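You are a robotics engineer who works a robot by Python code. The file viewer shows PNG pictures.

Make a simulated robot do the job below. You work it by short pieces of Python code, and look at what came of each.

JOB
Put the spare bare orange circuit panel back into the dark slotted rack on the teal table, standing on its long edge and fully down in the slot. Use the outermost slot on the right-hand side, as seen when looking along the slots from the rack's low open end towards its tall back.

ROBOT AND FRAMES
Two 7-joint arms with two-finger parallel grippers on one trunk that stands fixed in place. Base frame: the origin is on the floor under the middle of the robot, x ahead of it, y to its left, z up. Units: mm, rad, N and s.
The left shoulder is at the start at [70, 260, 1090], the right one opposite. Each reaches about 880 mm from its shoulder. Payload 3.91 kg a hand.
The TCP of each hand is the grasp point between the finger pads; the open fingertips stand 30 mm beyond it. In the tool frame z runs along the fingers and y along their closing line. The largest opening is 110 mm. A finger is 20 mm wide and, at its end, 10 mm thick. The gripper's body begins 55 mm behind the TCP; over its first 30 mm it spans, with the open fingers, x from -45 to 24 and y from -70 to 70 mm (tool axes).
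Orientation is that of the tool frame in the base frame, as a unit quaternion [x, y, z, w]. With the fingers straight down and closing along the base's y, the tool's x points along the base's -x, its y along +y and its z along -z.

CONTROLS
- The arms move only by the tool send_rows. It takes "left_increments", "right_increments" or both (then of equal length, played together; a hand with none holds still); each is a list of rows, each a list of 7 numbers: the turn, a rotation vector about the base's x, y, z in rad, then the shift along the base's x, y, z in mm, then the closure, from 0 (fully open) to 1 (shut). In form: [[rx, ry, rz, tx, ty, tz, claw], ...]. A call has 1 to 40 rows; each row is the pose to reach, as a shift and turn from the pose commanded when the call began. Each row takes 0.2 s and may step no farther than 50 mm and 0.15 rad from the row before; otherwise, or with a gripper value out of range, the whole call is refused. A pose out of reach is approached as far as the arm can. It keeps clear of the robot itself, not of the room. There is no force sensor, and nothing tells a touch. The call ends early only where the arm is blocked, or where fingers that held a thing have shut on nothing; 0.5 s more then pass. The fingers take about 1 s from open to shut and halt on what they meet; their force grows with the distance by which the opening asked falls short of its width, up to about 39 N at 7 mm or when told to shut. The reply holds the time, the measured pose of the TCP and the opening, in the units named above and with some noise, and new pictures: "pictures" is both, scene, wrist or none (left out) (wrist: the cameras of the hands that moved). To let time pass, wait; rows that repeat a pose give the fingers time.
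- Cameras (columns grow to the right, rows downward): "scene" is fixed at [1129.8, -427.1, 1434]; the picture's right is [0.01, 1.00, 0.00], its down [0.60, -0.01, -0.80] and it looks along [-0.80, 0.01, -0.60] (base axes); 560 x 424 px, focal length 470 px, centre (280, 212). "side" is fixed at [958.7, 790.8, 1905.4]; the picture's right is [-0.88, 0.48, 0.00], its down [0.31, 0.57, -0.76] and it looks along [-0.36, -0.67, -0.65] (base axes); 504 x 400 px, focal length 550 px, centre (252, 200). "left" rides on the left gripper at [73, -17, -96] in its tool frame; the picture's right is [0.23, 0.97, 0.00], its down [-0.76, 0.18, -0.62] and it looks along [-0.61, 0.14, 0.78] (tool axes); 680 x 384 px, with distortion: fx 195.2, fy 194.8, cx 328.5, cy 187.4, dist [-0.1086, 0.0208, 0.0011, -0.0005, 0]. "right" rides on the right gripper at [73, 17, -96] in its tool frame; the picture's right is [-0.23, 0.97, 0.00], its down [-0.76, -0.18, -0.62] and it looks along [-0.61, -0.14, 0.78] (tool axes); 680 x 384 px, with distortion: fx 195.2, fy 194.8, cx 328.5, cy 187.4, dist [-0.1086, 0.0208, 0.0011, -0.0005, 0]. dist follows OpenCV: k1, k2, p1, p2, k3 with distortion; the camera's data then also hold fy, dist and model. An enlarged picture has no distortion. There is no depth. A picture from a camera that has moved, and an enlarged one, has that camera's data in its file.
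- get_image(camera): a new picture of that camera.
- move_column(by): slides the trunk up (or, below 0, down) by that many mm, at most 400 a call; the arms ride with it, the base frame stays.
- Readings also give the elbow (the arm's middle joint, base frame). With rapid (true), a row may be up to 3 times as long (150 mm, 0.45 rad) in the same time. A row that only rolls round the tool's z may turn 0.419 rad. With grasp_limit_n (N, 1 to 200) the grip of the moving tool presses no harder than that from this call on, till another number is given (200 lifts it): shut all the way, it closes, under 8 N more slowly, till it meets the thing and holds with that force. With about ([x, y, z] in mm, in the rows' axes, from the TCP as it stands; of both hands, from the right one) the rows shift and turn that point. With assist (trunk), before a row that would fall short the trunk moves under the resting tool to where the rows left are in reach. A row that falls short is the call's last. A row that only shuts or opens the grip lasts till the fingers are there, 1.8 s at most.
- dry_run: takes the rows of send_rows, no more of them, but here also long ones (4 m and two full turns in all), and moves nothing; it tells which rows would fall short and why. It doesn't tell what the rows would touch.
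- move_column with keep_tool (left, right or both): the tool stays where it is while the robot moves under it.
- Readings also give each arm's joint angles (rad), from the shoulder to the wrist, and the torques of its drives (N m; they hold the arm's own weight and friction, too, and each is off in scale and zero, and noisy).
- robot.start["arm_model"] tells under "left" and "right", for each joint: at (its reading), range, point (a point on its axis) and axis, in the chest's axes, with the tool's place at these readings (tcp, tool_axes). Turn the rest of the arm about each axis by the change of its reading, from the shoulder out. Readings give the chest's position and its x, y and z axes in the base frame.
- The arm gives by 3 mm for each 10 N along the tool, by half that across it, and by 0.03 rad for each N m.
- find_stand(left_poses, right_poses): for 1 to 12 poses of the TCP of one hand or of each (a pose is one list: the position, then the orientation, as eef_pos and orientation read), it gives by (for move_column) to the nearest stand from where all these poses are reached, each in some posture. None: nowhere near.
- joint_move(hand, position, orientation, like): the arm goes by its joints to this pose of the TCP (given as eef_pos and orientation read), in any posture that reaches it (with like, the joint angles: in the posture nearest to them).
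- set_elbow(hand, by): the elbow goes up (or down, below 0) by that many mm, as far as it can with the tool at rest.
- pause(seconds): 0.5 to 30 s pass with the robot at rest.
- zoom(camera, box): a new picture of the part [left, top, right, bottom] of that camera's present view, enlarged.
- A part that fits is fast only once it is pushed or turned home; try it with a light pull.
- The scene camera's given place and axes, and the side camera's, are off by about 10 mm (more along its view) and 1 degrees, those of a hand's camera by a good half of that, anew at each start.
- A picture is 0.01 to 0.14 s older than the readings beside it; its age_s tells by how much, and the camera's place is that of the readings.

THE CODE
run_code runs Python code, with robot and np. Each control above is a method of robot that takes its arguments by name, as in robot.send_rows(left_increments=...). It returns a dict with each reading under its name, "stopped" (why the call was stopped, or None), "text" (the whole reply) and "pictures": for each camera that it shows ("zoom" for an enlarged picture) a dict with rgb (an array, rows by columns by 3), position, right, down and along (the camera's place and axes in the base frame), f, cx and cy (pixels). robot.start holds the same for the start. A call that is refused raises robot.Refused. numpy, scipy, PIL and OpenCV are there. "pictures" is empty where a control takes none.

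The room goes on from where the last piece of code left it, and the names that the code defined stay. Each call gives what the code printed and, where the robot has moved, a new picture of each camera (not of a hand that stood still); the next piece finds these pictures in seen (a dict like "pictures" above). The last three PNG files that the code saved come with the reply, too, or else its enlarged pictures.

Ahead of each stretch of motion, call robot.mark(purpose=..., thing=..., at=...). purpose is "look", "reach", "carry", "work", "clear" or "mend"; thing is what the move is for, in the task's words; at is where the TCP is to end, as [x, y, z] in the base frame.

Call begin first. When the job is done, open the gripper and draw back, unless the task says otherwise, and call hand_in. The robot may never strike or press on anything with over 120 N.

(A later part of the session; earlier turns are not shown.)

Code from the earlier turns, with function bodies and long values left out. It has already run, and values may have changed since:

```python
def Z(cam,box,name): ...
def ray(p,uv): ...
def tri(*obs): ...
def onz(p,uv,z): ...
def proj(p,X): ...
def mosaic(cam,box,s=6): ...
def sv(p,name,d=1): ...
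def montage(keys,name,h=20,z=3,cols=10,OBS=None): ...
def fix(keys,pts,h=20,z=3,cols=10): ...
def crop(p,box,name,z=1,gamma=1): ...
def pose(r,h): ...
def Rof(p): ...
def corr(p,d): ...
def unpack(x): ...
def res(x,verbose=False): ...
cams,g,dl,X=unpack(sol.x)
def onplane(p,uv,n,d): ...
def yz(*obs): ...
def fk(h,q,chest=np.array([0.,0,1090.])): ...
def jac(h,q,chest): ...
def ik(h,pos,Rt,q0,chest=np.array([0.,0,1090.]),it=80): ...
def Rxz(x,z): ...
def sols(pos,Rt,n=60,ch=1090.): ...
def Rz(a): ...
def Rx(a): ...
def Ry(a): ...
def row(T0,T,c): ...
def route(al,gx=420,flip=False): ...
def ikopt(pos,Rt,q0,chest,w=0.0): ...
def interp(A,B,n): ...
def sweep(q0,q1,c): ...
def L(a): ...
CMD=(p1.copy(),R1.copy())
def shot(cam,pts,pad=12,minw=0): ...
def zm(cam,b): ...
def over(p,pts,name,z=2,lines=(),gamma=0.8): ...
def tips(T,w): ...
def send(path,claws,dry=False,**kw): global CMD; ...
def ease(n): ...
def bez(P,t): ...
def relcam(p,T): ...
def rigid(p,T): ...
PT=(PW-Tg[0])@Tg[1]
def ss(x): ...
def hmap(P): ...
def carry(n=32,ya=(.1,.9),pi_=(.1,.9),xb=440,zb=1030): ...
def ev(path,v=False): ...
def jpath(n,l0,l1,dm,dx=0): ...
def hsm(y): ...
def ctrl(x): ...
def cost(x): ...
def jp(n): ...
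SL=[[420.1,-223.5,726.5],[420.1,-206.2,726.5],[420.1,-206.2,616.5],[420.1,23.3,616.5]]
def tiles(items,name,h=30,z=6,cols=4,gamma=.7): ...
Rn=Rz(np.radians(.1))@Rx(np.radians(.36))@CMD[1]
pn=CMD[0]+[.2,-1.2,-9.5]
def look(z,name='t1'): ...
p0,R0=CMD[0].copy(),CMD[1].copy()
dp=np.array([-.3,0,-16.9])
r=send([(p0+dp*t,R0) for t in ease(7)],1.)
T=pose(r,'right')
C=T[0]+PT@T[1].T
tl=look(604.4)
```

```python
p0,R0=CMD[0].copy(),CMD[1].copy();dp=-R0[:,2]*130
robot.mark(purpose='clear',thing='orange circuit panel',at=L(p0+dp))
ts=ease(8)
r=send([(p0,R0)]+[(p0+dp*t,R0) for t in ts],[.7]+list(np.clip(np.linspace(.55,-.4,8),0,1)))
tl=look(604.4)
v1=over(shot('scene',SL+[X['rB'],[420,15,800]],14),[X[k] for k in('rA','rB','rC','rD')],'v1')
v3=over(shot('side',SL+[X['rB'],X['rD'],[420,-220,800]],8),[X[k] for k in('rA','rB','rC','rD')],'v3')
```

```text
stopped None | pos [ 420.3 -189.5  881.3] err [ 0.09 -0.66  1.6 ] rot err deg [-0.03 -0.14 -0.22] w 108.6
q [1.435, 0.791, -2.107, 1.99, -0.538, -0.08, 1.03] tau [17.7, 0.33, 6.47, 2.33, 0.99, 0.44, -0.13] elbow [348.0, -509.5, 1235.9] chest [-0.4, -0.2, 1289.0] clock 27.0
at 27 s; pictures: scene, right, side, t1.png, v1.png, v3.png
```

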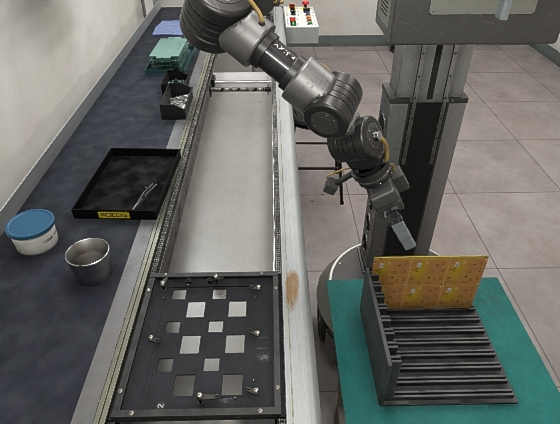

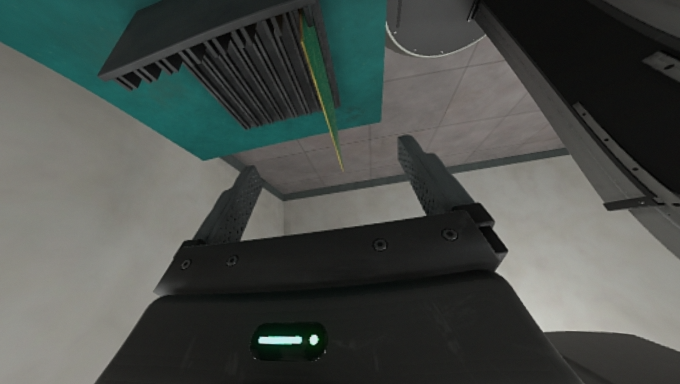

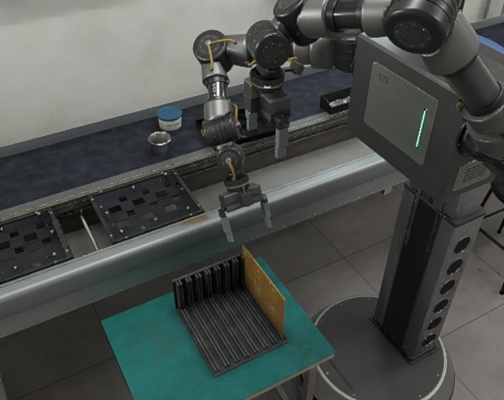

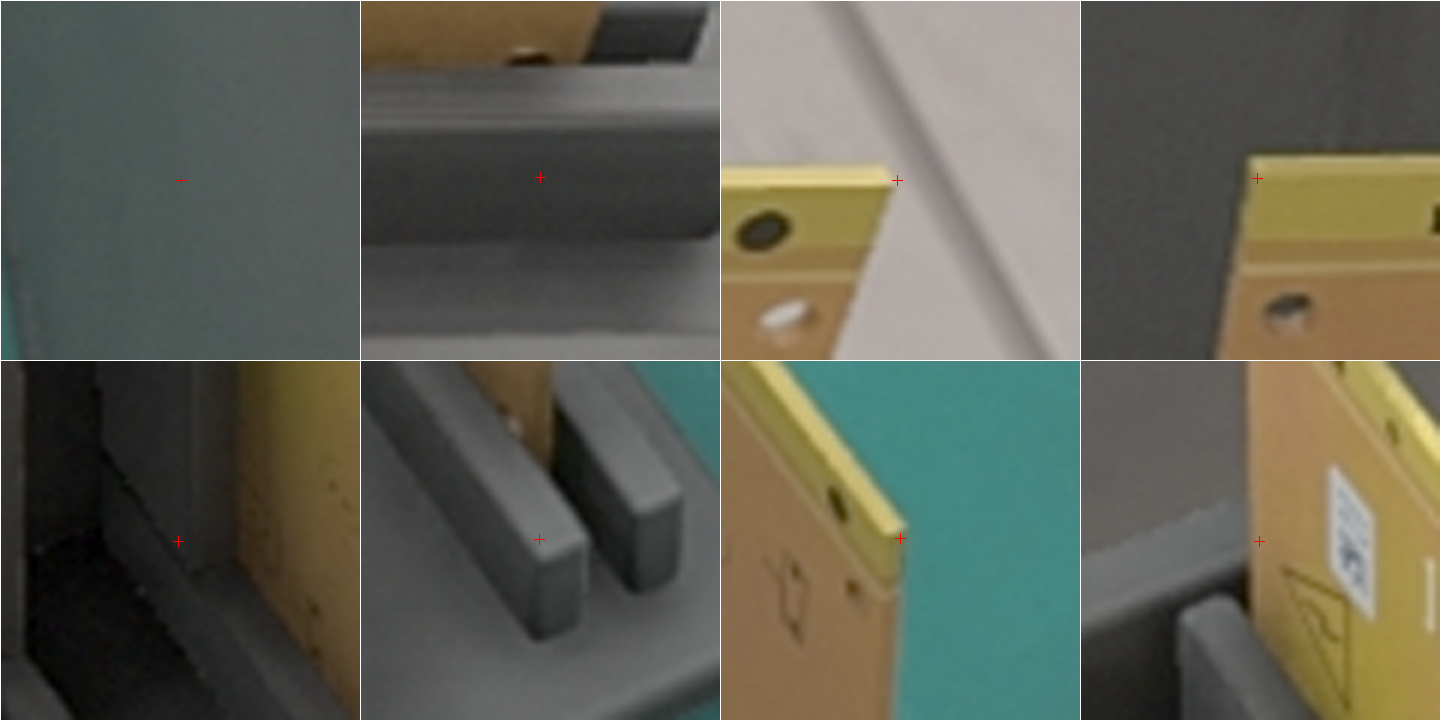

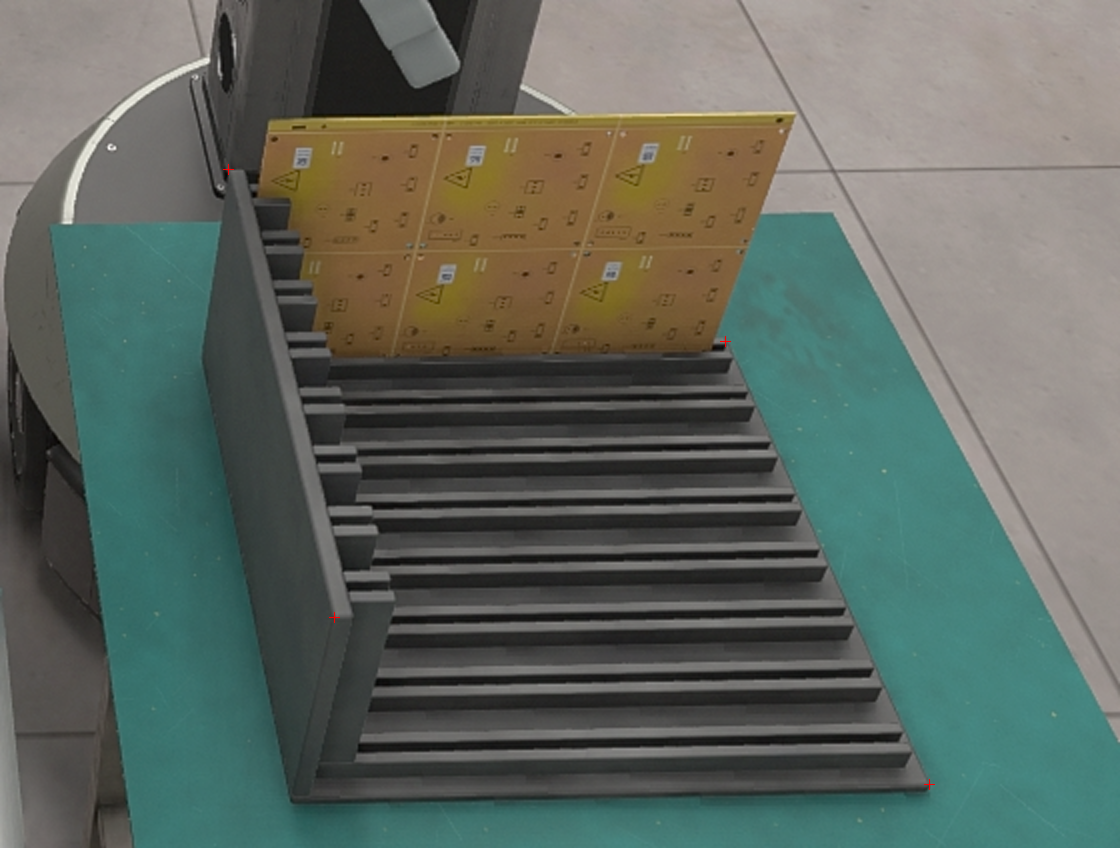

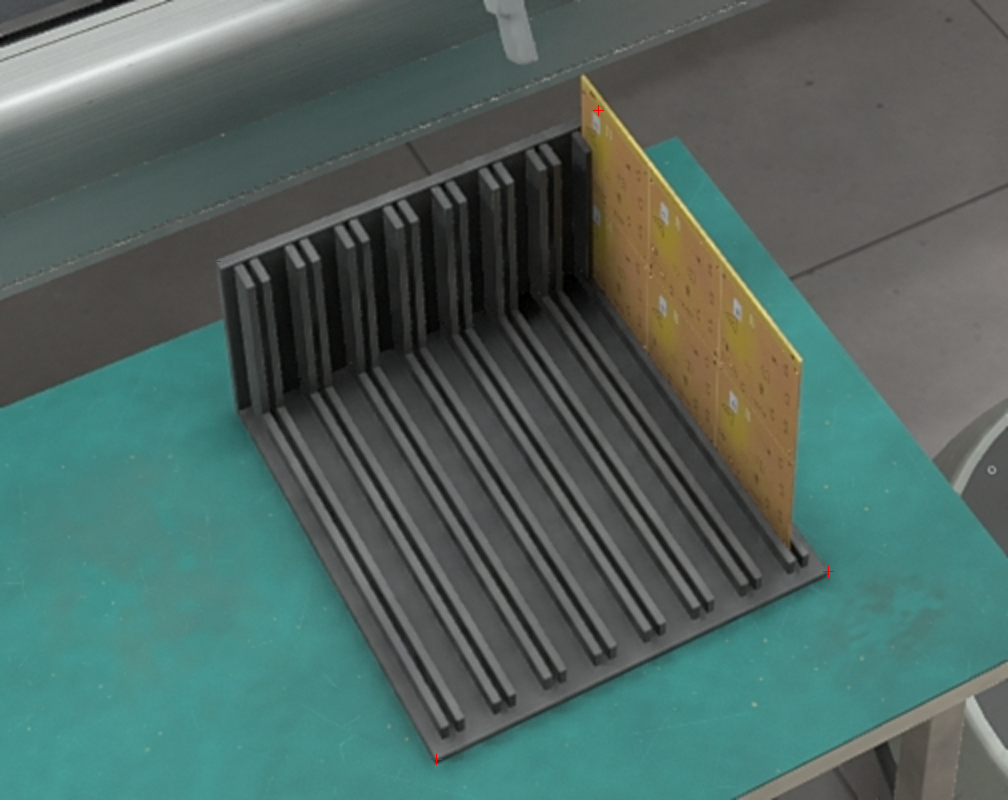

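Request:
hand_in()

```text
Handed in.
```

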